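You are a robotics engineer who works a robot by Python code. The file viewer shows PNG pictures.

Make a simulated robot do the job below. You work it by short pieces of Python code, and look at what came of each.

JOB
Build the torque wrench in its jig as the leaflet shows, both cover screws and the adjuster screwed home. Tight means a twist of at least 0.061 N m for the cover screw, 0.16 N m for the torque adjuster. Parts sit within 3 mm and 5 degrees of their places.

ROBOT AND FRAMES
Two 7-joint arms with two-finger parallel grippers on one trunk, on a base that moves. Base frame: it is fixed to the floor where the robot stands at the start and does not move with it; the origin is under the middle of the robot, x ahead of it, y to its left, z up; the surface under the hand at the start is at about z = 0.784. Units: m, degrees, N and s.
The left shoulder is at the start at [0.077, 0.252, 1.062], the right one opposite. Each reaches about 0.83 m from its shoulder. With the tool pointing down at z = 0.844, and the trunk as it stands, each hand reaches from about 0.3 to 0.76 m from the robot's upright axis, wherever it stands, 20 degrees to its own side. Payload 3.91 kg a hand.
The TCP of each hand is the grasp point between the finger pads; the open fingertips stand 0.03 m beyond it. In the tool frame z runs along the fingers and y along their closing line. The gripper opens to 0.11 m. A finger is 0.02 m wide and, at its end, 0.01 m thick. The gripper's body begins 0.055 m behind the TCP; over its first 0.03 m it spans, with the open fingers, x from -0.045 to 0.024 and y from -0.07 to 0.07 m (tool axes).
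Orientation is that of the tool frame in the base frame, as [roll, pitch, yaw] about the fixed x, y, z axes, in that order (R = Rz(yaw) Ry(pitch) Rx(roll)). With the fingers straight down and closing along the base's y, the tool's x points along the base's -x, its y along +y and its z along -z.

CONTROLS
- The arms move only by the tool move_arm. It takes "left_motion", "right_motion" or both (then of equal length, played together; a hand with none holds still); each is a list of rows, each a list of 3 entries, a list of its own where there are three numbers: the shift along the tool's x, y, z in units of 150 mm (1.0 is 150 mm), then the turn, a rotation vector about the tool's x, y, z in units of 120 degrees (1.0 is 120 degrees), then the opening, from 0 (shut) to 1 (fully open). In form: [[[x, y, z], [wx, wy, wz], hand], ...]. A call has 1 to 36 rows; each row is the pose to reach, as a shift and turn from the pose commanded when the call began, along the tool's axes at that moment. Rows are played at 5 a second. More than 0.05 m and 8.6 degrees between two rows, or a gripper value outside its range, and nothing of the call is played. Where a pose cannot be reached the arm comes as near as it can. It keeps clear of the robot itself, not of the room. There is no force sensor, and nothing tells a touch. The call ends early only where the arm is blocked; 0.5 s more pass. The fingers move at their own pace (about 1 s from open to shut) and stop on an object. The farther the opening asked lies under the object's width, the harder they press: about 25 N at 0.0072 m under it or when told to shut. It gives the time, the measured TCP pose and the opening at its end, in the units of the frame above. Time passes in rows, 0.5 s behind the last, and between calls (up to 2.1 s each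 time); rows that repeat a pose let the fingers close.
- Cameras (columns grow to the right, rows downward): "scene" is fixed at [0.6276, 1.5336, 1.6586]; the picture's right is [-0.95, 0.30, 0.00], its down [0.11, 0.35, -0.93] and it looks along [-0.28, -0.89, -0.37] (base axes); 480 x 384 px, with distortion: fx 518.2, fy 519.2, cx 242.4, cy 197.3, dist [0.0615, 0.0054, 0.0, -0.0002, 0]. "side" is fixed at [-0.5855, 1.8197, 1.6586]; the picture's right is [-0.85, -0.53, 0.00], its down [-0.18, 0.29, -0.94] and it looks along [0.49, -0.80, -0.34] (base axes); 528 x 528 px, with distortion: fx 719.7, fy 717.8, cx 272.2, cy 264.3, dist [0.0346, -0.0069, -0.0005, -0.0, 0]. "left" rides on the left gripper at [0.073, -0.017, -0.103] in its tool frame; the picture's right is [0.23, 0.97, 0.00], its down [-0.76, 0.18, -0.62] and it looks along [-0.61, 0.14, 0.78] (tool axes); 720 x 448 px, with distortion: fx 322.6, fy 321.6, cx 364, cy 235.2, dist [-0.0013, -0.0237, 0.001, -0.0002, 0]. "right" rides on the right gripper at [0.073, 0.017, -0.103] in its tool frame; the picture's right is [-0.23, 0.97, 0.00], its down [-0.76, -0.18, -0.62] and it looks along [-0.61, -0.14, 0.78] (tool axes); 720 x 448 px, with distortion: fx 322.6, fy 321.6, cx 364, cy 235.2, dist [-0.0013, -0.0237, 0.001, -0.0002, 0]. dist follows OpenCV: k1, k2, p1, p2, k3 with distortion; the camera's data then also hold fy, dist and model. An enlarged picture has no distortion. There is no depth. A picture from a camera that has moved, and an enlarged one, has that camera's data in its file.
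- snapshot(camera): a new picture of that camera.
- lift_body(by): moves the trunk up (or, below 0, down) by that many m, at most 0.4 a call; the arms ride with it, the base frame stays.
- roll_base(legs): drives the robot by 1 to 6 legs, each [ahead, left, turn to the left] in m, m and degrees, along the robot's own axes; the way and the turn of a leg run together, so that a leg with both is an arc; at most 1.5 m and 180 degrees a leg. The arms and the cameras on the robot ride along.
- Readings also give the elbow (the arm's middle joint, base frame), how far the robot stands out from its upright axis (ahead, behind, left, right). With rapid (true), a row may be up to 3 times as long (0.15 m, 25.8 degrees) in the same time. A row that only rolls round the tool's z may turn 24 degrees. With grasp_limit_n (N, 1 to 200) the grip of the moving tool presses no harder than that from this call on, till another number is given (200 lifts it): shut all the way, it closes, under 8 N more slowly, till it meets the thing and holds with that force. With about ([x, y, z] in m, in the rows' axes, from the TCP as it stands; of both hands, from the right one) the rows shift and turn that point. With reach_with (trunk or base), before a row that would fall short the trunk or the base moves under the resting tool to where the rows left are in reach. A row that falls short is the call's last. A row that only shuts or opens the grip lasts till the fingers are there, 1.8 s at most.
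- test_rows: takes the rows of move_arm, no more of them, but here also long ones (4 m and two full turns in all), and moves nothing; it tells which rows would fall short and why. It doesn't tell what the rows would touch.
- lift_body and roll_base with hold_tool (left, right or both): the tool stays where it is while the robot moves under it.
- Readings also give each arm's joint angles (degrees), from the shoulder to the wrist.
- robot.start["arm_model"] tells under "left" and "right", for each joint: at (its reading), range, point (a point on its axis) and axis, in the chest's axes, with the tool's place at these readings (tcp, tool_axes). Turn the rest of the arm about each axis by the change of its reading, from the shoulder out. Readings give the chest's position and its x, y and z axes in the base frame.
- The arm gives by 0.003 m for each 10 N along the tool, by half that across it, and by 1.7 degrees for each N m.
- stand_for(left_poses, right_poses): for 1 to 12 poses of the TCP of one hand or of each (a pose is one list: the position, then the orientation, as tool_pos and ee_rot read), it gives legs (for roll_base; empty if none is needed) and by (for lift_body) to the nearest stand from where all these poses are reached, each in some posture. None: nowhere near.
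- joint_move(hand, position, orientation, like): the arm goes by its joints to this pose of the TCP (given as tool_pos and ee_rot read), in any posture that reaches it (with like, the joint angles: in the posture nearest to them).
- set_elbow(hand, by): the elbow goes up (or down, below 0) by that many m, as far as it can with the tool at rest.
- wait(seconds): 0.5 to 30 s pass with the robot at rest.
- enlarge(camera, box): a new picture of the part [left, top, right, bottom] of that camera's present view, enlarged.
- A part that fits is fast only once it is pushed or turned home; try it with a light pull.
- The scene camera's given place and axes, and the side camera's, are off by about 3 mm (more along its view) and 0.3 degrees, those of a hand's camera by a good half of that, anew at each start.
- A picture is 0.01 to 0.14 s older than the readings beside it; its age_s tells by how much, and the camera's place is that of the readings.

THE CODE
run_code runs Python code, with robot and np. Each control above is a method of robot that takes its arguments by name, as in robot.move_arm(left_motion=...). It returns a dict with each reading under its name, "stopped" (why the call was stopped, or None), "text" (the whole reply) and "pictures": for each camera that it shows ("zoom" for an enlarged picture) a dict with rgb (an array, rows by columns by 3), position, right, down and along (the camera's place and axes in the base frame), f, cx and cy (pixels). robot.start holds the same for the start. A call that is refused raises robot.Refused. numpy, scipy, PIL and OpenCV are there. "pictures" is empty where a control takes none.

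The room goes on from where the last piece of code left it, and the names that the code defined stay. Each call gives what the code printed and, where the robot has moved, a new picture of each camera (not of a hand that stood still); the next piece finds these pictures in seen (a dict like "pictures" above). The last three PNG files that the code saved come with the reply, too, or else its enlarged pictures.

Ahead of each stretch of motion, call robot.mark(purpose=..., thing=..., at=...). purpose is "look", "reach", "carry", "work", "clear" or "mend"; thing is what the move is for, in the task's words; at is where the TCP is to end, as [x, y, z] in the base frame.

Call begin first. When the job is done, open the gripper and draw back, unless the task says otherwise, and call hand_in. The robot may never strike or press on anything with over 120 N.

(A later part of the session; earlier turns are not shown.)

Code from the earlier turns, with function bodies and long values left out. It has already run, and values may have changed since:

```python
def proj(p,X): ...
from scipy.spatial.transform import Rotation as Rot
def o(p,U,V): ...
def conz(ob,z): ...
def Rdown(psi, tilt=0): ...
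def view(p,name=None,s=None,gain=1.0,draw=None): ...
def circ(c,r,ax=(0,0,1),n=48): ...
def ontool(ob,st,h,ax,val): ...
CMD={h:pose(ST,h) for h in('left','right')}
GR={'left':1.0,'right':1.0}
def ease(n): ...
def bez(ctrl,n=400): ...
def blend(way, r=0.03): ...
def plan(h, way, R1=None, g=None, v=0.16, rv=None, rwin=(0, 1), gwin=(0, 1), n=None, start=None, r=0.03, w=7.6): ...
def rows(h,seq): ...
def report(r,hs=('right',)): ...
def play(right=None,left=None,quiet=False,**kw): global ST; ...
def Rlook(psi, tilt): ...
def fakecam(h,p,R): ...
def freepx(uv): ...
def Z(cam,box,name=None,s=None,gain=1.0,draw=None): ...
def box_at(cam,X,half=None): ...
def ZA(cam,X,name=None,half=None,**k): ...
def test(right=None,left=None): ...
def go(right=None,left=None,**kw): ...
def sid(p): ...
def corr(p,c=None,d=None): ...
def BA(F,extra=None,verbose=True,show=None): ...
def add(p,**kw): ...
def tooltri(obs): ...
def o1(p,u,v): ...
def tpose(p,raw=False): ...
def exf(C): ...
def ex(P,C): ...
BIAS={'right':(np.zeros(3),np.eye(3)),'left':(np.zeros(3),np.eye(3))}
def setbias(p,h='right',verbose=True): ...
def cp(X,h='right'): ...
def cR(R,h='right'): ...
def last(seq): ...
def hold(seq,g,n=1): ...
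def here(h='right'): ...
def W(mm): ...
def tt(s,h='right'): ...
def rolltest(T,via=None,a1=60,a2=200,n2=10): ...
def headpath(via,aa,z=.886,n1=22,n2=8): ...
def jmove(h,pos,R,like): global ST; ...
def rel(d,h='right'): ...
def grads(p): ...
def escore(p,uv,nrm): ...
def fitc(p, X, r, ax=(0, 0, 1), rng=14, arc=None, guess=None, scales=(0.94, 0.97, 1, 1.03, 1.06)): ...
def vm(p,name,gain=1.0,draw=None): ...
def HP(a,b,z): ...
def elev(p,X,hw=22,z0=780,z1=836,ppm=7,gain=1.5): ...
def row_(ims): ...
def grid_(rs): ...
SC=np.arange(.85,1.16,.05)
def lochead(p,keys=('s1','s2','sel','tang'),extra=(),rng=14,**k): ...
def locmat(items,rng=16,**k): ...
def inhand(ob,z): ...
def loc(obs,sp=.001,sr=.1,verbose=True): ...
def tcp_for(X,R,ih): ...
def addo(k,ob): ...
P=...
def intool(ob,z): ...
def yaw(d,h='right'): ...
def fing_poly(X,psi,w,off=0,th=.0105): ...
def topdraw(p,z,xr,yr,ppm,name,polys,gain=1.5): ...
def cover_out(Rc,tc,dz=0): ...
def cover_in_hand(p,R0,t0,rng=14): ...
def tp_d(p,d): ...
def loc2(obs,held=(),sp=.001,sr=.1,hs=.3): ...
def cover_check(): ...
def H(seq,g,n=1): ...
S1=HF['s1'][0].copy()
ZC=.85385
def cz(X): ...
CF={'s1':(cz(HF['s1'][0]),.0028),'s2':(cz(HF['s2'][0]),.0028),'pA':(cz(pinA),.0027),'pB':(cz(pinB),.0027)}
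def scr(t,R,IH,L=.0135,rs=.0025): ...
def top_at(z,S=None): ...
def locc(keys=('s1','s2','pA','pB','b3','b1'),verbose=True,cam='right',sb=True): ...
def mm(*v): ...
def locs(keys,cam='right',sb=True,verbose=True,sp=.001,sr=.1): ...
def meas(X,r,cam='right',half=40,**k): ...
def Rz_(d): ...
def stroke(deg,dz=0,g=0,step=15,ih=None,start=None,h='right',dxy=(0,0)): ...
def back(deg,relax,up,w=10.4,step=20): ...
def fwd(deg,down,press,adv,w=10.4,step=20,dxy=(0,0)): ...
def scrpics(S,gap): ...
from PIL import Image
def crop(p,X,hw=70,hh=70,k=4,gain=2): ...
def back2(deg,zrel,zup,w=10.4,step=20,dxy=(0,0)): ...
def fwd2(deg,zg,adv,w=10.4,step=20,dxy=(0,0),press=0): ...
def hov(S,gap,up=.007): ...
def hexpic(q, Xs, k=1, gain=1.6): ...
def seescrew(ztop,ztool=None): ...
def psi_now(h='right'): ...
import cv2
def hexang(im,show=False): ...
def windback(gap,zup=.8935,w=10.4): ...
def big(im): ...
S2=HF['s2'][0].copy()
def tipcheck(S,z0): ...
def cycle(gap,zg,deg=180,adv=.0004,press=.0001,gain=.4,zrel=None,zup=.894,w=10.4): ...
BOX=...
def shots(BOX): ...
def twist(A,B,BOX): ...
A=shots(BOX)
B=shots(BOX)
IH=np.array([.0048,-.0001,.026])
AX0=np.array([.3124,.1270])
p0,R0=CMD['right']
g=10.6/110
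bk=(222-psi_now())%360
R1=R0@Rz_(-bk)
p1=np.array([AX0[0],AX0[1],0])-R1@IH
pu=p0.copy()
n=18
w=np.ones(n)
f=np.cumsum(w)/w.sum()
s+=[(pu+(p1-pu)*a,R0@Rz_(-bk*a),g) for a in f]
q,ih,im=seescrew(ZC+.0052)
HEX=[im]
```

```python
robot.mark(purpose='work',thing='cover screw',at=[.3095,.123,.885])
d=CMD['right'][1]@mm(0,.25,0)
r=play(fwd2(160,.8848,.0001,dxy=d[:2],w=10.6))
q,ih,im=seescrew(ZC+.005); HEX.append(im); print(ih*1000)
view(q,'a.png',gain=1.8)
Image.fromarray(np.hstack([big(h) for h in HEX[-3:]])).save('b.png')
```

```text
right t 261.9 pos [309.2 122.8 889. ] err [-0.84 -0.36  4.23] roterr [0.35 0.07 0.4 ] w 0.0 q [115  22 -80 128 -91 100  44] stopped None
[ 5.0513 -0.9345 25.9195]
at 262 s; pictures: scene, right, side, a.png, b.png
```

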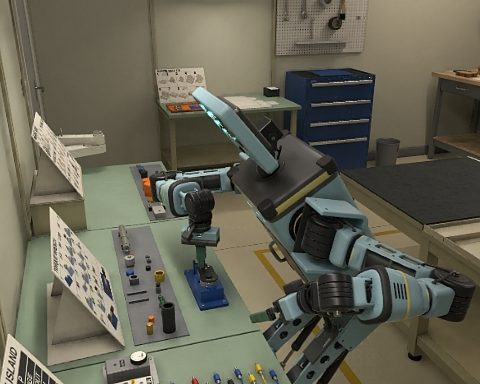

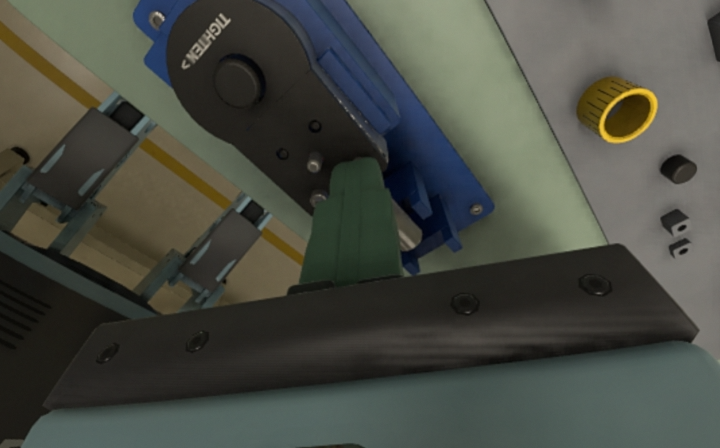

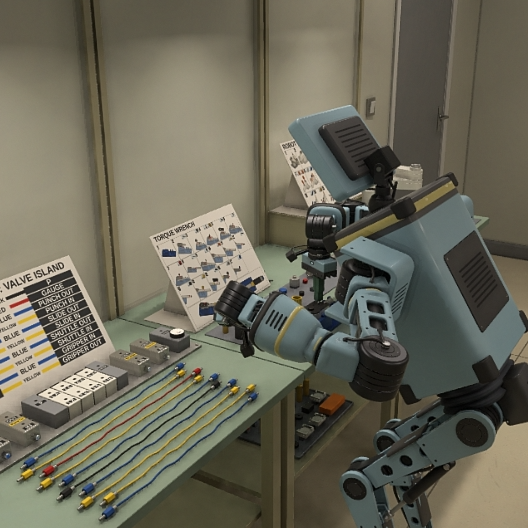

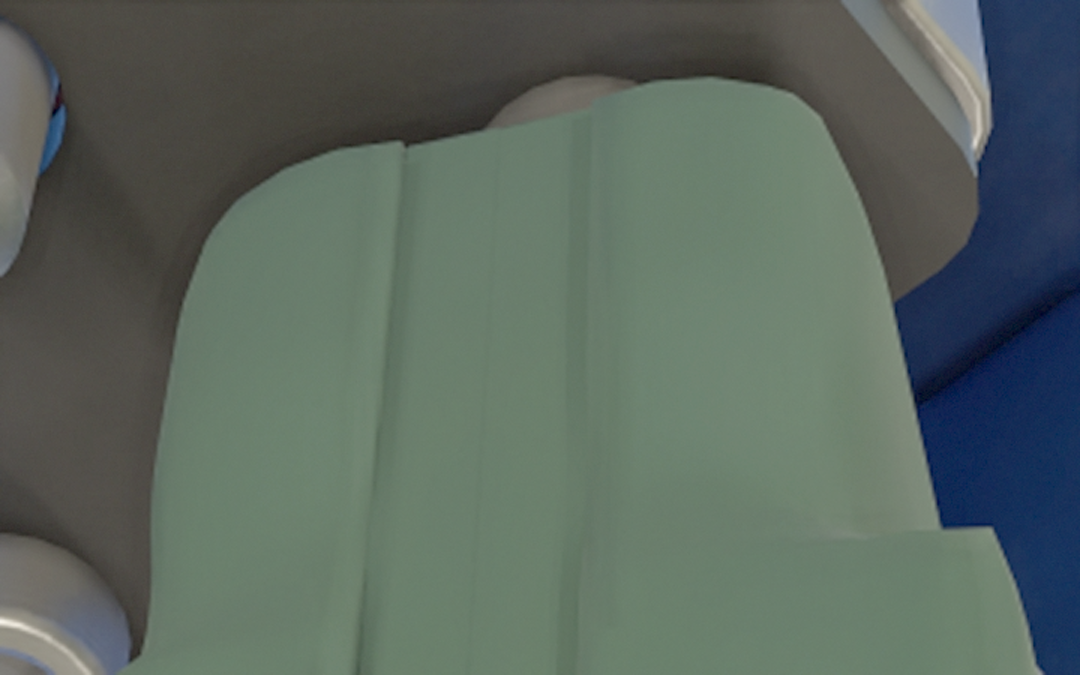

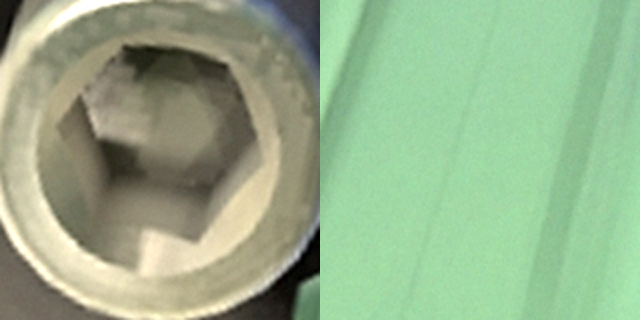

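```python
robot.mark(purpose='mend',thing='cover screw',at=[.317,.1275,.885])
p0,R0=CMD['right']; g=12.5/110
pu=p0.copy(); pu[2]=.894
s=[(p0+[0,0,.005],R0,0),(pu,R0,0)]
s+=stroke(-(185-psi_now()),g=g,step=20,start=(pu,R0))
r=play(s)
q,ih,im=seescrew(ZC+.0052); HEX.append(im); print(ih*1000)
view(q,'a.png',gain=1.8)
q1=ZA('left',S1+[-.013,0,.004],'b.png',half=10,gain=2.0)
```

```text
right t 264.2 pos [316.8 127.2 894.2] err [-0.18 -0.76  0.24] roterr [-0.32 -0.01  0.1 ] w 13.4 q [118  21 -81 126 -89  99 -80] stopped None
[ 5.4506 -0.5725 34.9097]
at 264 s; pictures: scene, right, side, a.png, b.png
```

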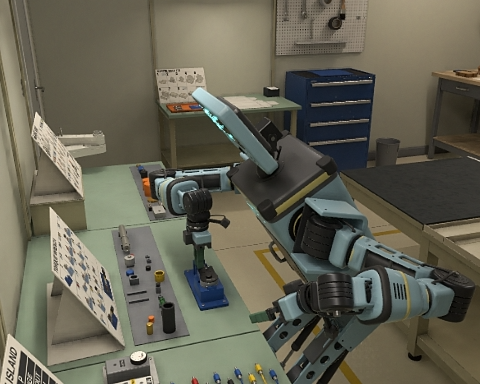

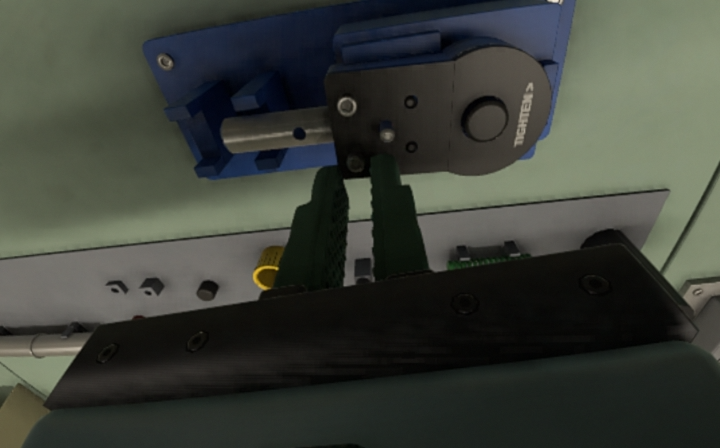

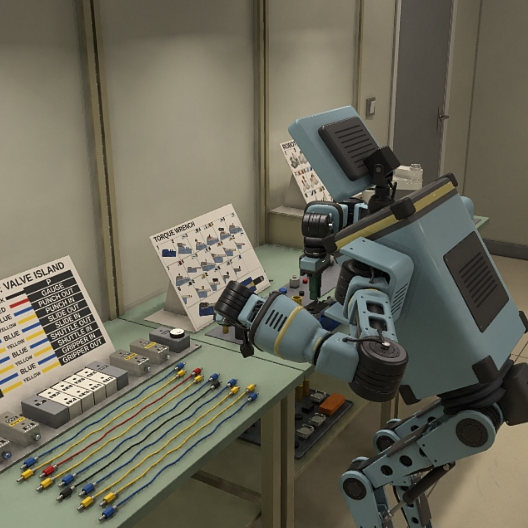

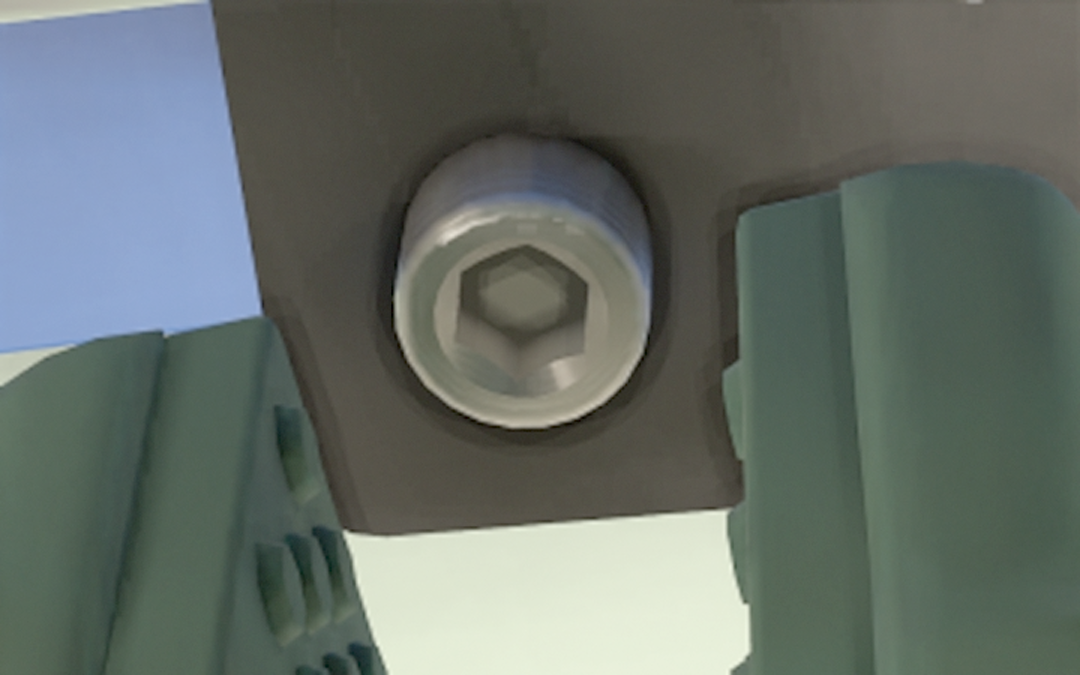

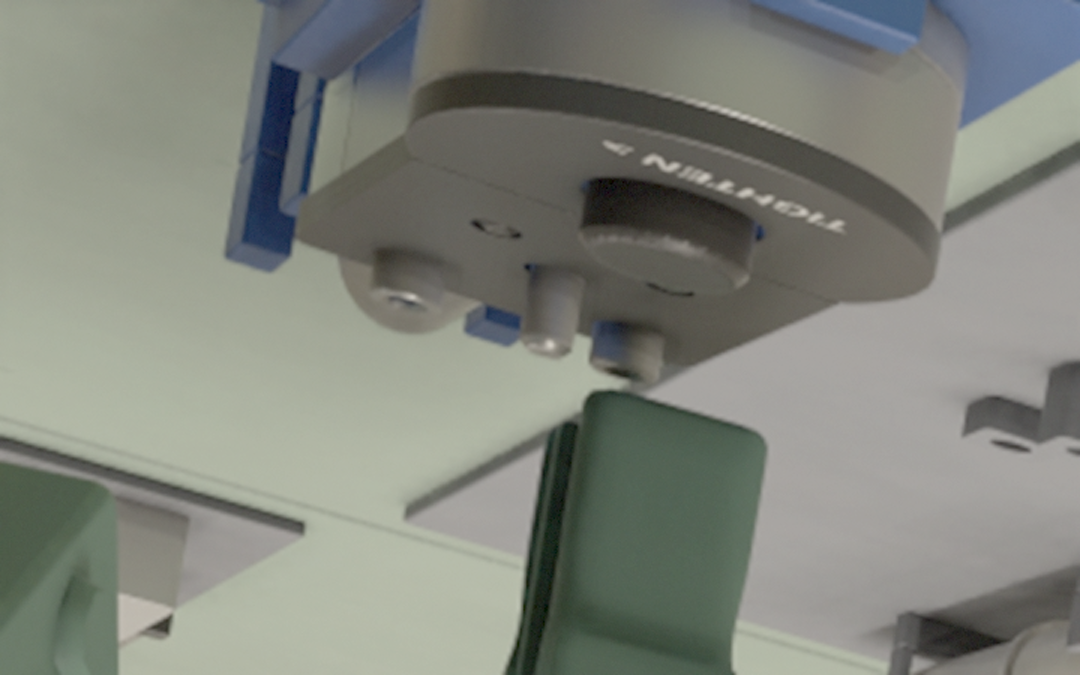

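```python
robot.mark(purpose='work',thing='cover screw',at=[.3105,.123,.885])
d=CMD['right'][1]@mm(.35,-.4,0)
s=fwd2(120,.8848,.0001,dxy=d[:2],w=12.5)
r=play(s[:6])
q,ih,im=seescrew(ZC+.005); HEX.append(im); print(ih*1000)
if .0066<r['right_gripper_width']<.0079:
    r=play(s[6:])
    q,ih,im=seescrew(ZC+.005); HEX.append(im); print(ih*1000)
view(q,'a.png',gain=1.8)
Image.fromarray(np.hstack([big(h) for h in HEX[-3:]])).save('b.png')
```

```text
right t 265.7 pos [317.7 127.5 884.7] err [ 1.04 -0.04 -0.1 ] roterr [ 0.19 -0.17 -0.2 ] w 7.3 q [116  21 -82 127 -91  98 -80] stopped None
[ 4.925  0.007 25.95 ]
right t 267.5 pos [310.5 122.  885. ] err [ 0.55 -0.63  0.26] roterr [-0.1   0.05 -0.  ] w 7.3 q [116  22 -82 128 -91  99  41] stopped None
[ 5.0018  0.0961 25.8916]
at 267 s; pictures: scene, right, side, a.png, b.png
```

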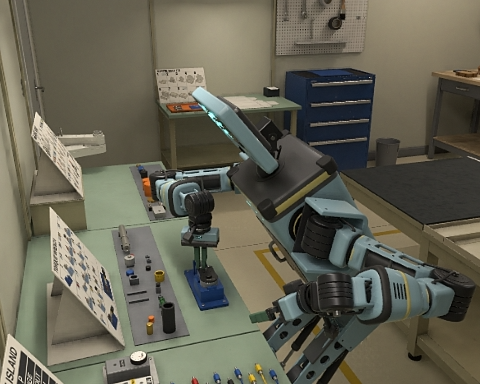

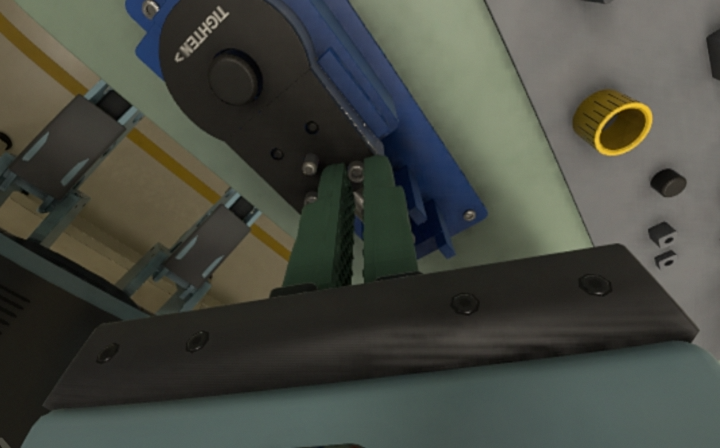

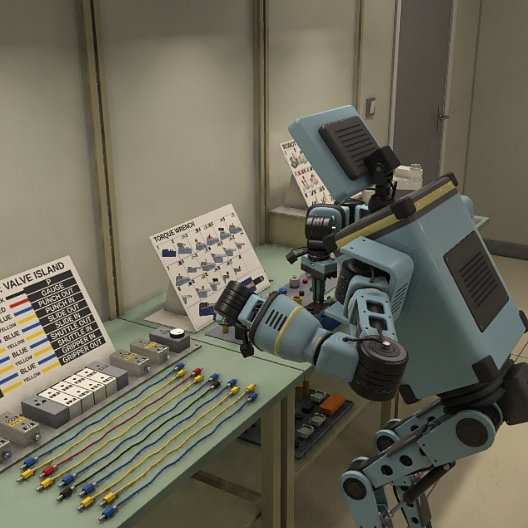

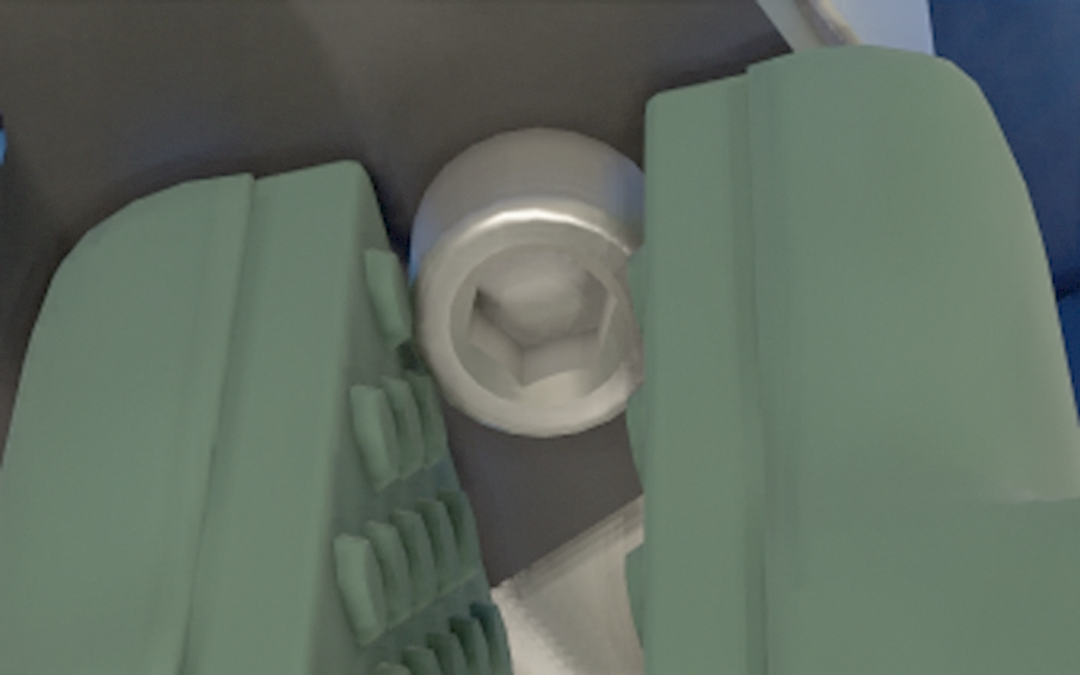

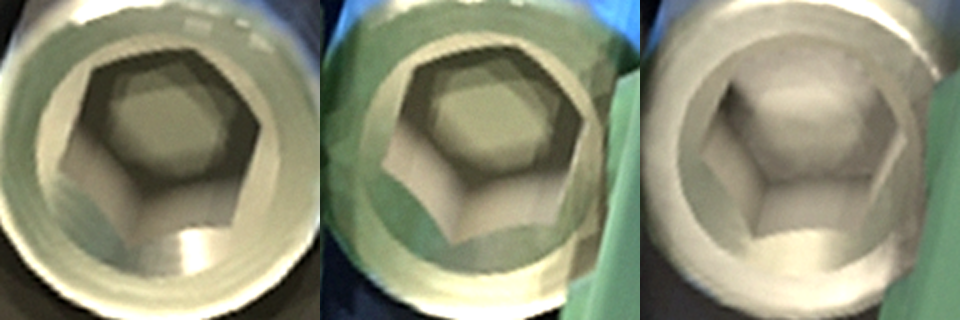

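```python
r=play(stroke(22,step=5))
q,ih,im=seescrew(ZC+.005); HEX.append(im); print(ih*1000)
view(q,'a.png',gain=1.8)
Image.fromarray(np.hstack([big(h) for h in HEX[-3:]])).save('b.png')
q2=ZA('scene',S1+[-.01,.02,.004],'c.png',half=14,gain=2.0)
```

```text
right t 268.9 pos [308.3 122.6 884.7] err [-0.15 -1.07 -0.03] roterr [-0.07 -0.27  0.  ] w 7.0 q [116  21 -82 129 -91  99  64] stopped None
[ 5.4504 -0.0214 25.8794]
at 269 s; pictures: scene, right, side, a.png, b.png, c.png
```

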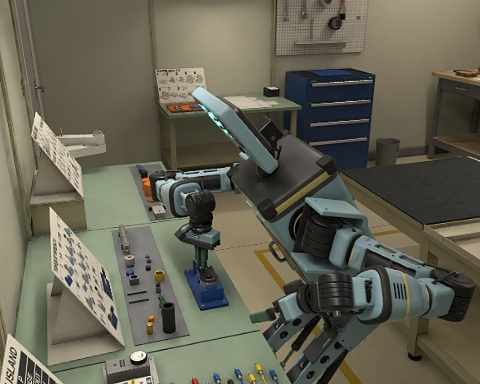

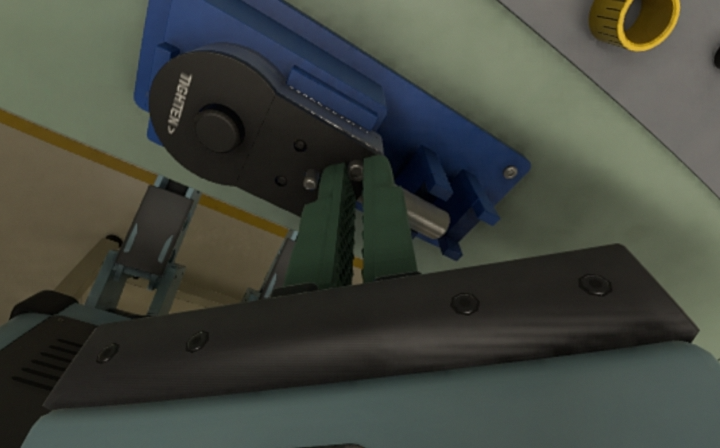

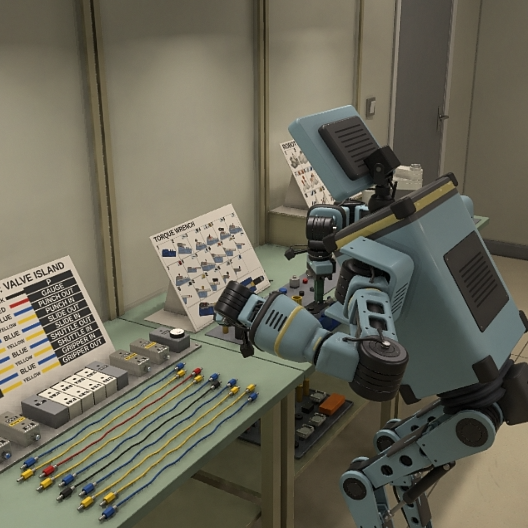

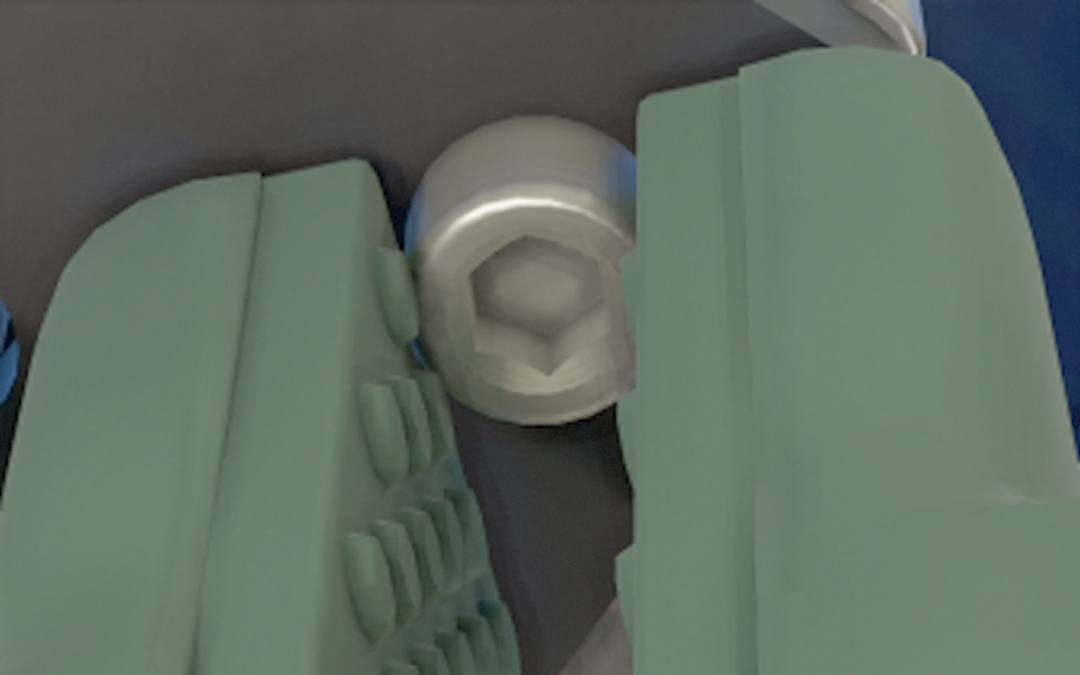

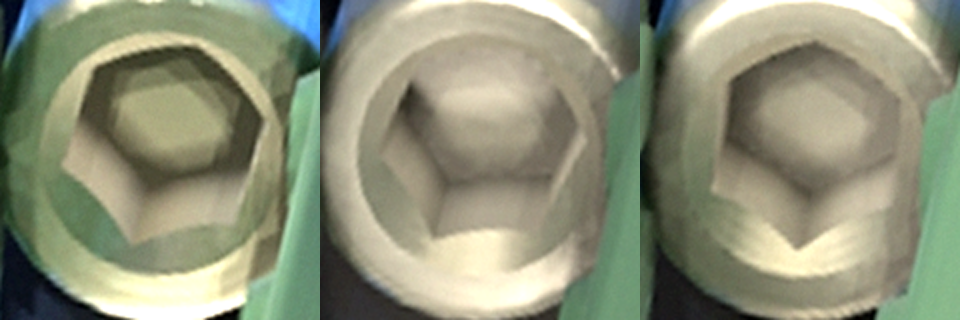

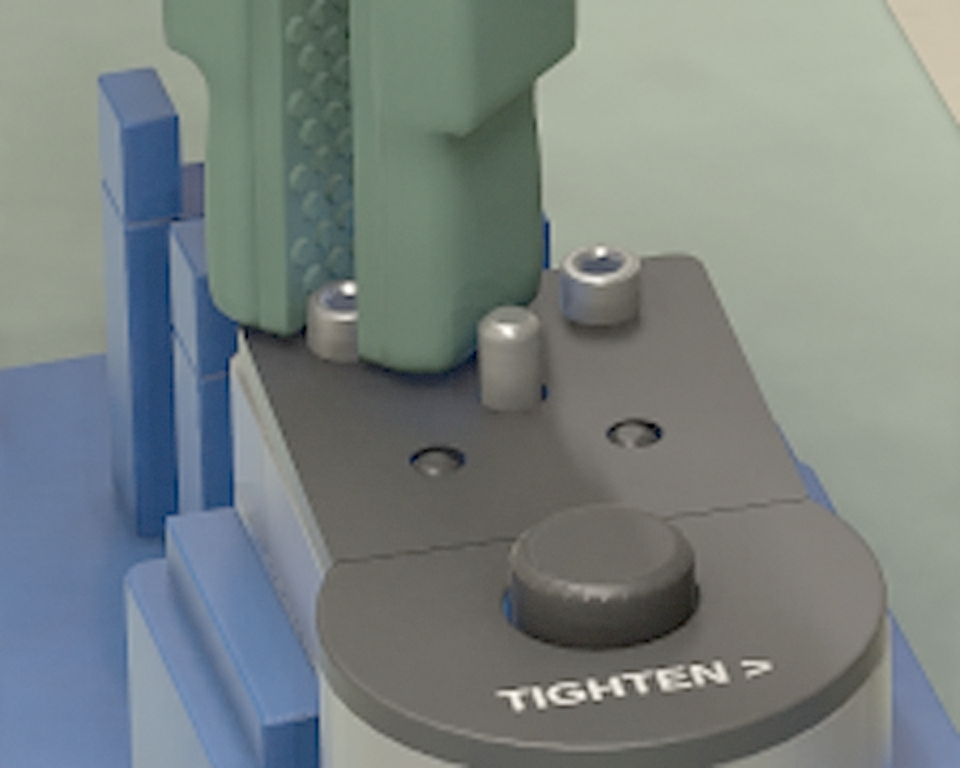

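```python
X=P['knob'].copy(); Rg=Rdown(90); IH=np.array([0,0,.0235])
G=tcp_for(X,Rg,IH)
BIAS['right']=(mm(-.6,-.3,0.2),BIAS['right'][1])
p0,R0=CMD['right']; g=10/110
robot.mark(purpose='clear',thing='cover screw',at=[float(v) for v in p0+[0,0,.014]])
s=[(p0,R0,g),(p0+[0,0,.004],R0,g),(p0+[0,0,.013],R0,g)]
s2=plan('right',[p0+[.01,-.012,.03],p0+[.06,-.07,.035],cp(G+[-.015,.025,.07]),cp(G+[0,0,.034]),cp(G+[0,0,.022])],cR(Rg),g=26/110,v=.19,rwin=(.05,.8),gwin=(.1,.5),start=s[-1])
s2+=[(cp(G+[0,0,.018]),cR(Rg),26/110),(cp(G+[0,0,.016]),cR(Rg),26/110)]
print(tt(s+s2))
r=play(s)
robot.mark(purpose='reach',thing='selector knob',at=[float(v) for v in G])
r=play(s2)
p=ZA('right',X,'a.png',half=50,gain=1.5,draw=[circ(X,.0073)])
```

```text
OK
right t 270.0 pos [308.9 123.1 897.5] err [ 0.45 -0.57 -0.23] roterr [-0.14 -0.05 -0.1 ] w 9.6 q [117  21 -80 128 -89 100  64] stopped None
right t 273.1 pos [ 499.8 -141.9  835. ] err [-0.33 -0.17 -0.73] roterr [-0.02  0.27 -0.23] w 25.9 q [112  55 -82 100 -96  91 -45] stopped None
at 273 s; pictures: scene, right, side, a.png
```

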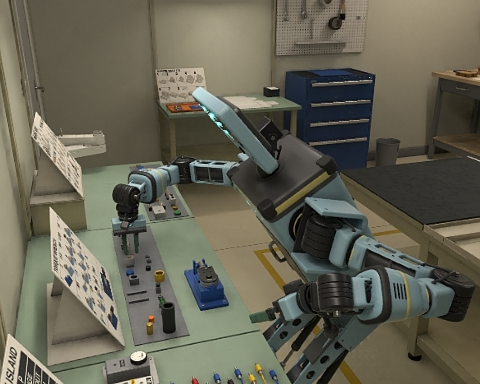

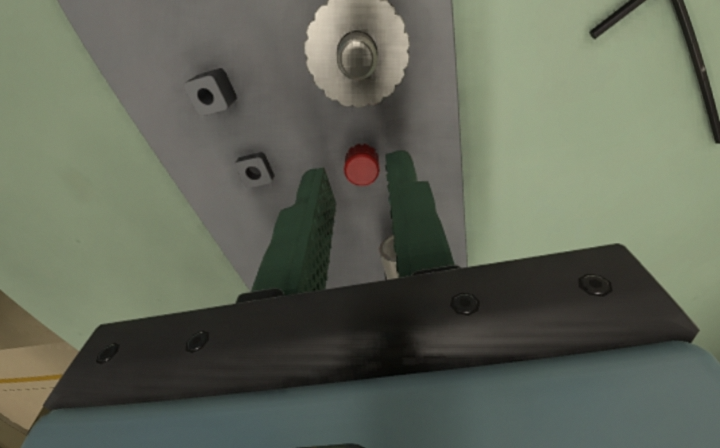

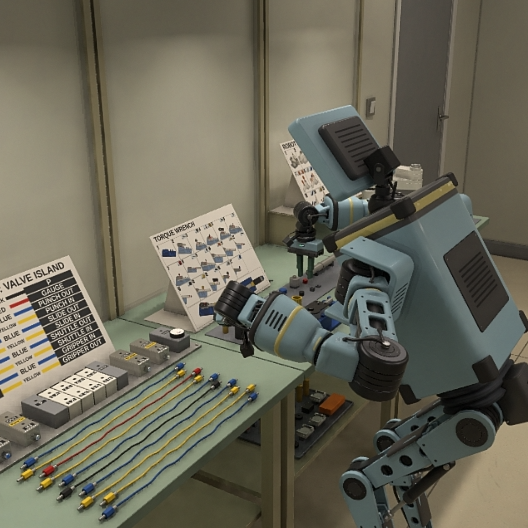

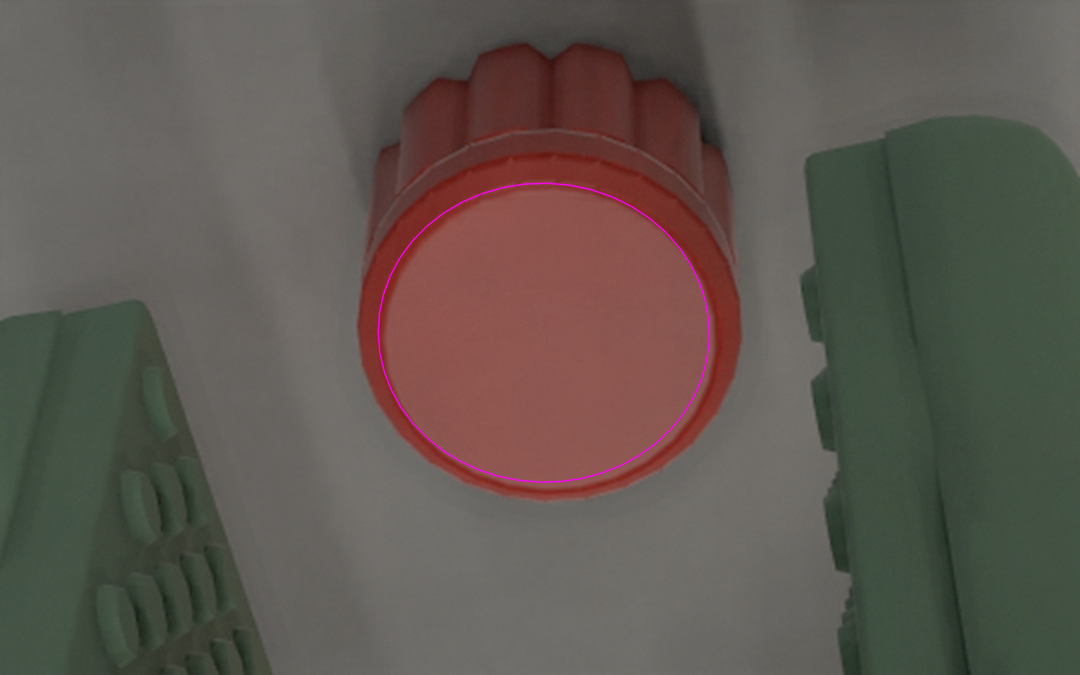

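```python
ob=fitc(p,X,.0073,scales=SC); ih=inhand(ob,X[2]); print(ih*1000, intool(ob,.0393)*1000)
IH=np.array([-.002,0,.0235])
p0,R0=CMD['right']; g=GR['right']
d=R0@(np.array([ih[0],ih[1],.0393])-IH); print(d*1000)
s=[(p0+d*np.array([a,a,f]),R0,g) for a,f in ((.5,.25),(.9,.6),(1,.88),(1,1),(1,1))]+[(p0+d,R0,0)]
r=play(s)
p=ZA('right',X,'a.png',half=60,gain=1.5,draw=[circ(X,.0073)])
ob=fitc(p,X,.0073,scales=SC,rng=24); print(inhand(ob,X[2])*1000, intool(ob,.0235)*1000)
```

```text
[-0.7924  0.6442 39.6172] [-0.6324  0.6845 39.3   ]
[  0.668    1.046  -15.8105]
right t 274.7 pos [ 500.1 -141.9  819.8] err [-0.7  -1.22 -0.12] roterr [-0.02  0.27 -0.23] w 15.6 q [110  54 -83  99 -98  89 -45] stopped None
[-1.285  -0.0463 23.1044] [-1.513  -0.1055 23.5   ]
at 275 s; pictures: scene, right, side, a.png
```

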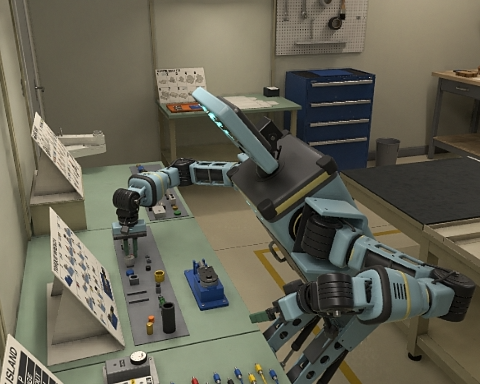

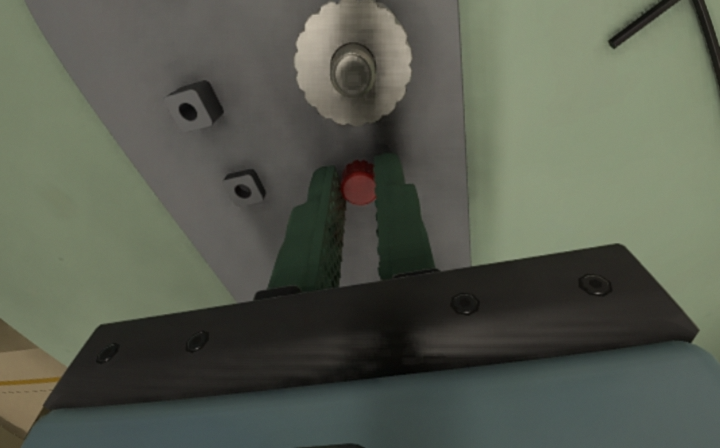

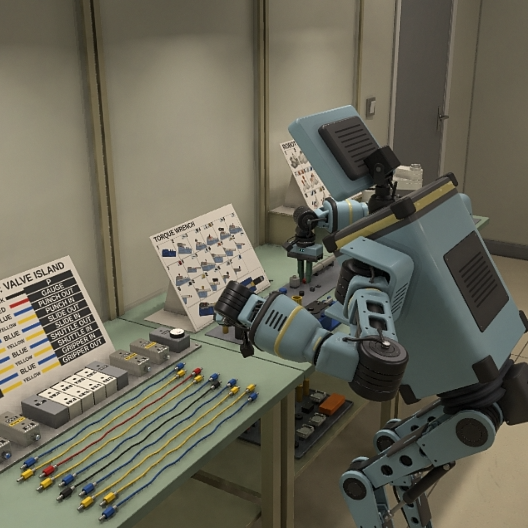

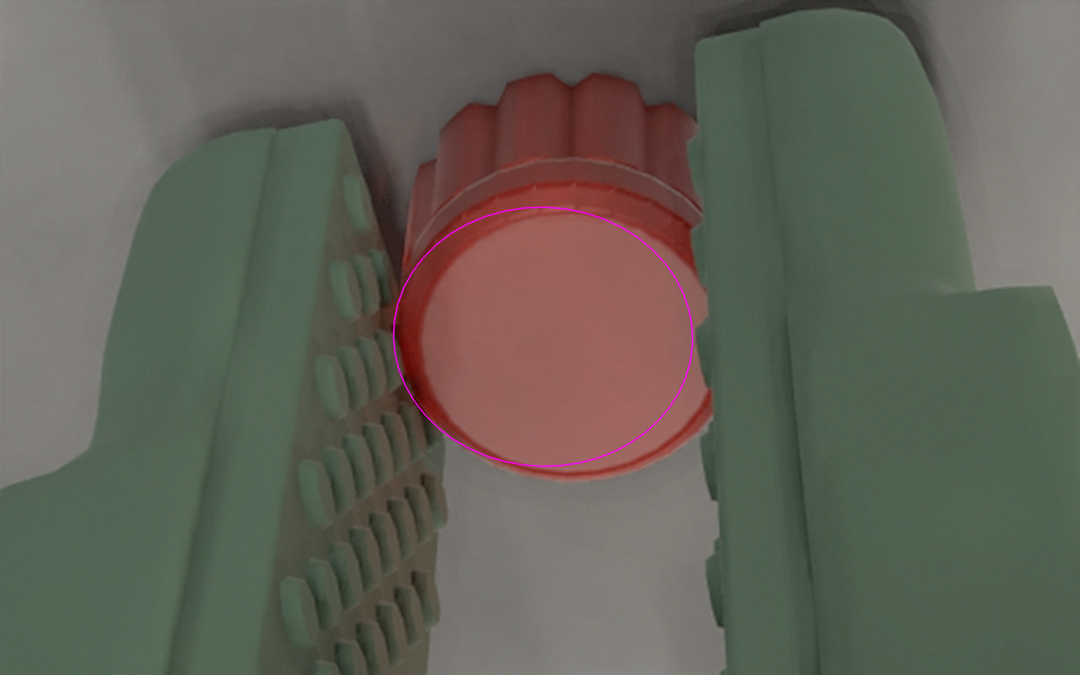

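```python
IH=np.array([-.0014,-.0001,.0233]); HK=.0126
SH=np.array([.2990,.1408,.8622])
T1=tcp_for(SH+[0,0,.004+HK],Rg,IH)
robot.mark(purpose='carry',thing='selector knob',at=[float(v) for v in T1-[0,0,.012]])
p0,R0=CMD['right']
s=plan('right',[p0+[0,0,.025],p0+[-.02,.02,.075],cp(T1+[.05,-.07,.022]),cp(T1+[0,0,.013]),cp(T1+[0,0,.005])],R0,v=.19)
s+=[(cp(T1+[0,0,.002]),R0,0),(cp(T1),R0,0)]
r=go(s)
def knobpics():
    t,R=tpose(ZA('right',SH,None,half=40))
    c=t+R@(IH+[0,0,HK])
    dr=[circ(t+R@IH,.0073,R[:,2]),circ(c,.008,R[:,2]),circ(SH,.00285),circ(cz(SH),.0034)]
    q1=ZA('left',c,'b.png',half=10,gain=2.0,draw=dr)
    q2=ZA('scene',c,'c.png',half=8,gain=2.0,draw=dr)
    q=ZA('right',c,'a.png',half=70,gain=1.6,draw=dr)
    return q
q=knobpics()
```

```text
right t 278.2 pos [300.6 142.4 901.4] err [ 0.9 -0.1 -0.5] roterr [-0.02  0.27 -0.23] w 15.6 q [120  18 -83 127 -88  97  20] stopped None
at 278 s; pictures: scene, right, side, b.png, c.png, a.png
```

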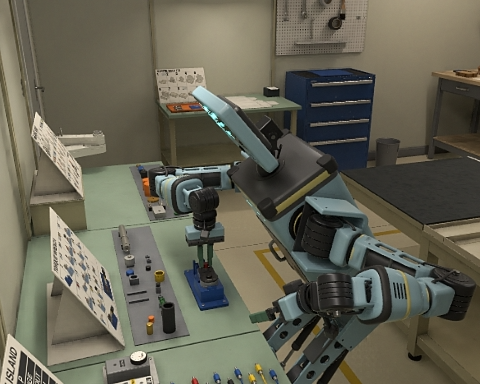

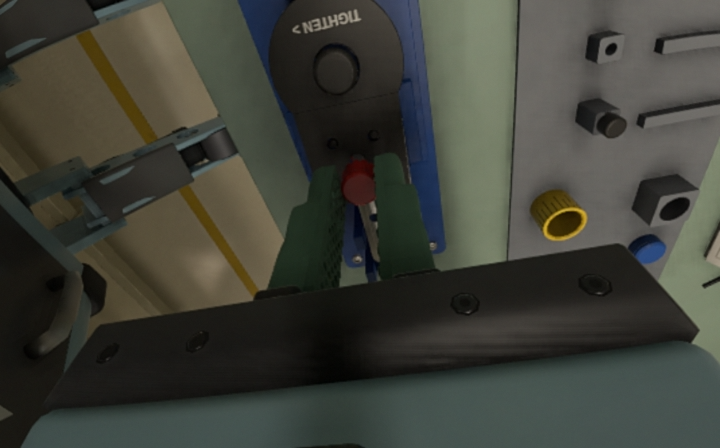

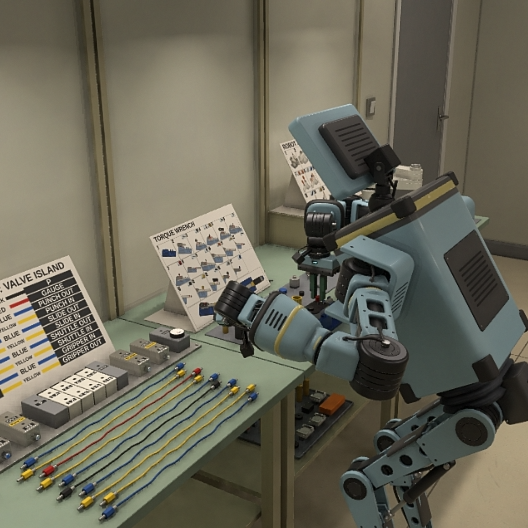

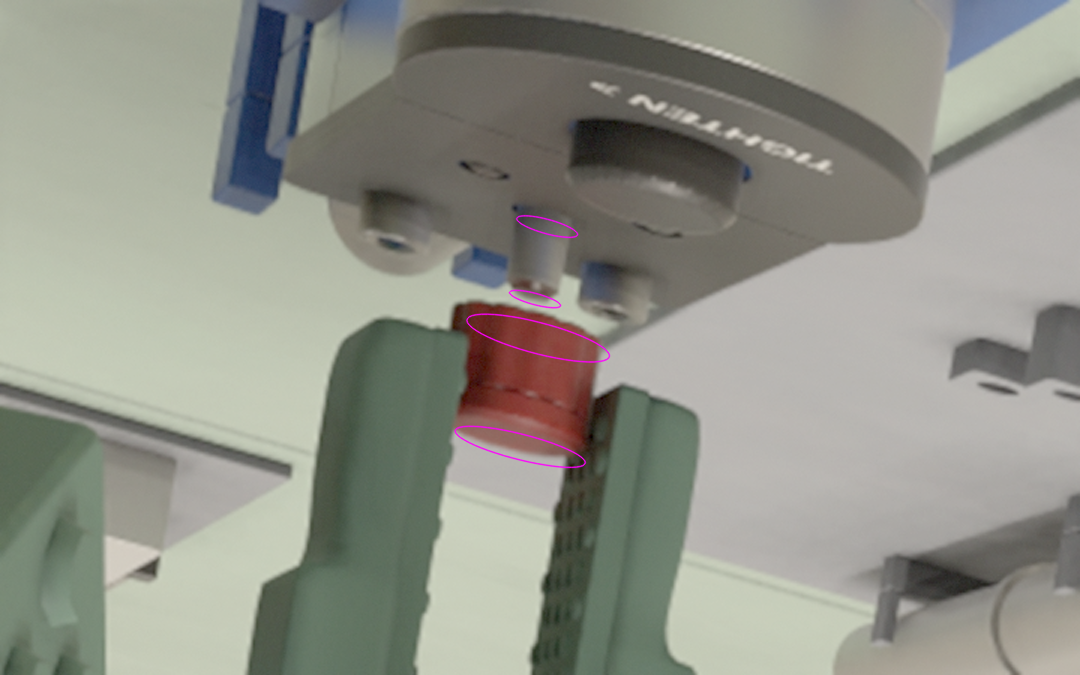

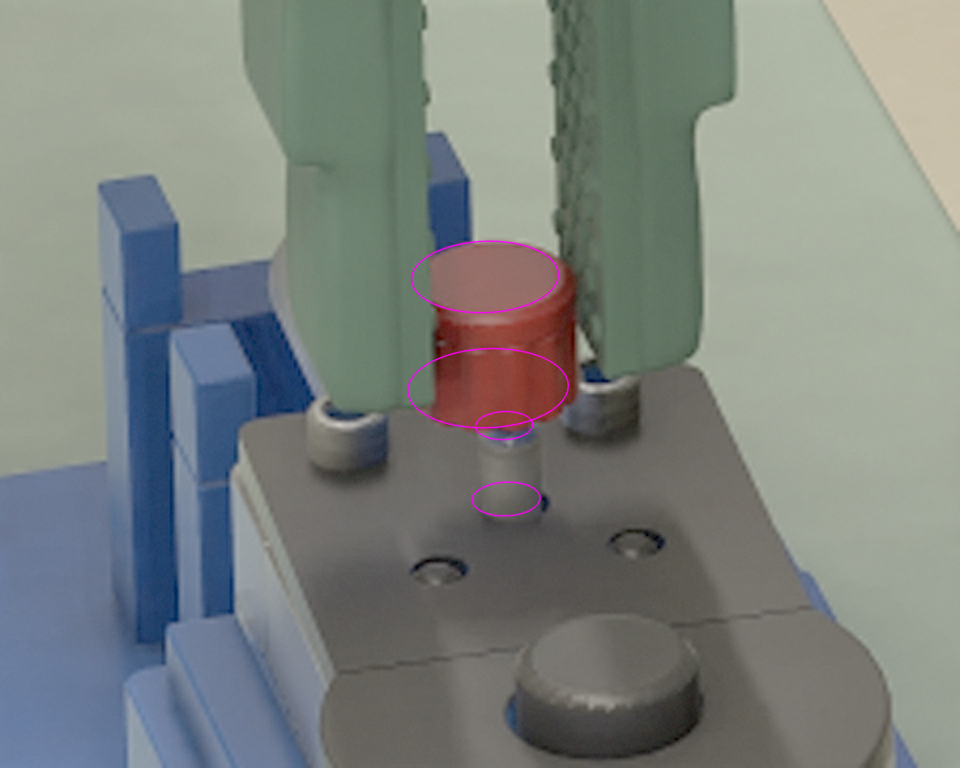

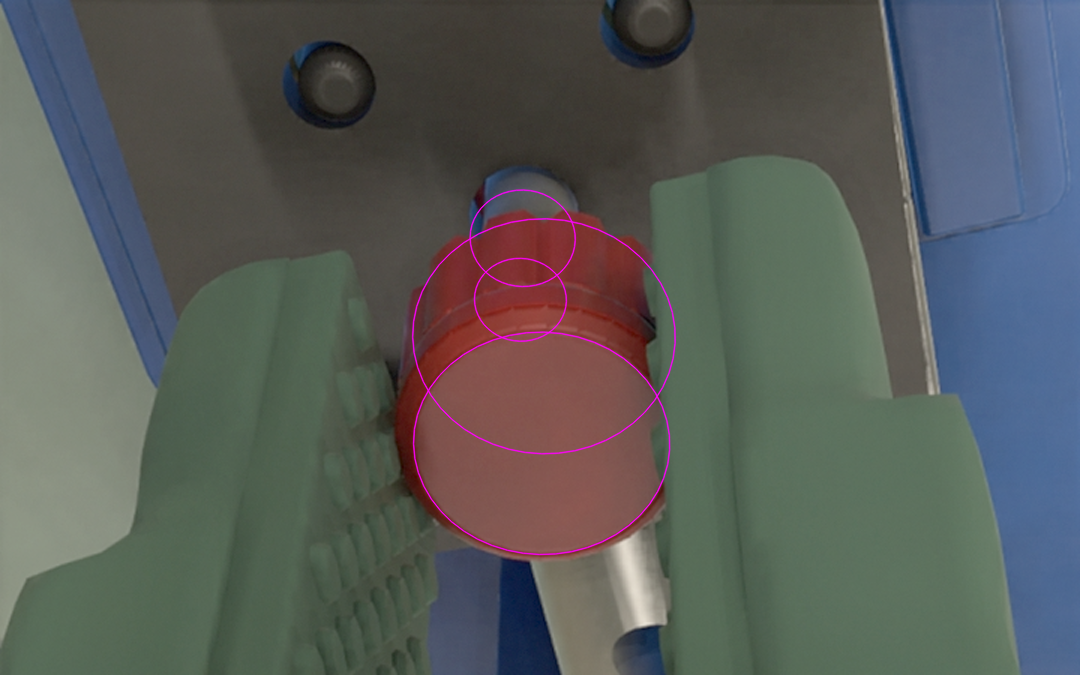

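```python
p=locs(('b3','b4','pin','gstand','ring'),sb=True)
for k in ('pA','pB'): print(k,np.round((meas(*CF[k])-CF[k][0])*1000,2))
for nm,(u,v) in {'pinA':(337,83),'pinB':(655,17)}.items(): print(nm,conz(o(q,u,v),.8532)*1000)
t,R=tpose(p); c=t+R@(IH+[0,0,HK]); print('knob bottom',c*1000)
q=ZA('right',cz(SH),'a.png',half=30,gain=2.2,draw=[circ(cz(SH)+mm(0,1,0),.003),circ(c,.008,R[:,2])])
```

```text
raw {'b3': [1.14, 0.17], 'b4': [1.1, 0.38], 'pin': [1.12, -0.69], 'gstand': [1.09, -0.21], 'ring': [1.5, -1.19]}
dropped [0.4297 0.0363 0.8098]
loc [-0.71  0.7   0.16] [-0.198  0.167 -0.019] res px [-1.   0.4  1.6  0.4  0.2 -3.4 -0.6  1.4]
fit {'b3': [0.1, 0.03], 'b4': [-0.14, 0.09], 'pin': [0.04, -0.26], 'gstand': [0.0, 0.16], 'ring': [0.57, -1.0]}
true [299.75 142.14 902.24] bias [ 0.05 -0.36  0.34] [ 0.09  0.27 -0.27]
pA [-0.54  1.    0.  ]
pB [-0.59  0.98  0.  ]
pinA [289.4189 153.8909 853.2   ]
pinB [309.6043 153.3908 853.2   ]
knob bottom [299.5019 140.4424 866.3549]
at 278 s; pictures: a.png
```

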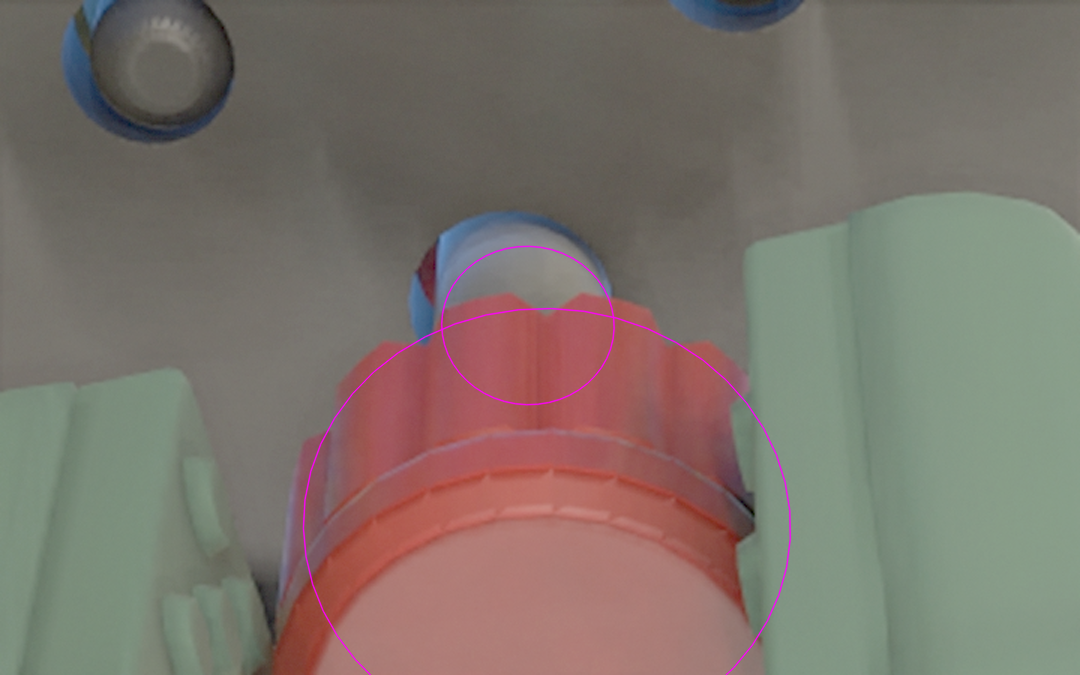

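```python
sb=conz(o(q,524,301),ZC); print(sb*1000)
SH=np.array([sb[0]+.0002,sb[1]-.0002,.8622])
d=SH+[0,0,.0008]-c; print(d*1000)
p0,R0=CMD['right']
s=[(p0+d*np.array([.6,.6,.4]),R0,0),(p0+d*np.array([1,1,.8]),R0,0),(p0+d,R0,0)]
r=play(s)
p=locs(('b3','b4','pin','gstand'),sb=False)
for k in ('pA','pB'): print(k,np.round((meas(*CF[k])-CF[k][0])*1000,2))
t,R=tpose(p); c=t+R@(IH+[0,0,HK]); print('knob bottom - shaft top',(c-SH)*1000)
q=knobpics()
```

```text
[299.1142 142.7404 853.85  ]
[-0.1877  2.098  -3.3549]
right t 278.9 pos [300.4 142.9 899.2] err [ 0.89 -1.7   0.65] roterr [-0.02  0.17 -0.23] w 15.6 q [119  18 -83 127 -88  97  20] stopped None
raw {'b3': [0.39, 0.35], 'b4': [0.4, 0.33], 'pin': [0.87, -0.14], 'gstand': [-0.16, 0.5]}
loc [-1.1   0.12 -0.72] [-0.295 -0.189  0.141] res px [ 0.5 -0.2 -0.   0.  -1.1 -0.5  0.7  0.9]
fit {'b3': [-0.05, -0.01], 'b4': [0.01, 0.0], 'pin': [0.08, -0.06], 'gstand': [-0.1, 0.13]}
pA [-0.55  0.93  0.  ]
pB [-0.61  0.65  0.  ]
knob bottom - shaft top [-0.9888 -1.2024  0.6921]
at 279 s; pictures: scene, side, b.png, c.png, a.png
```

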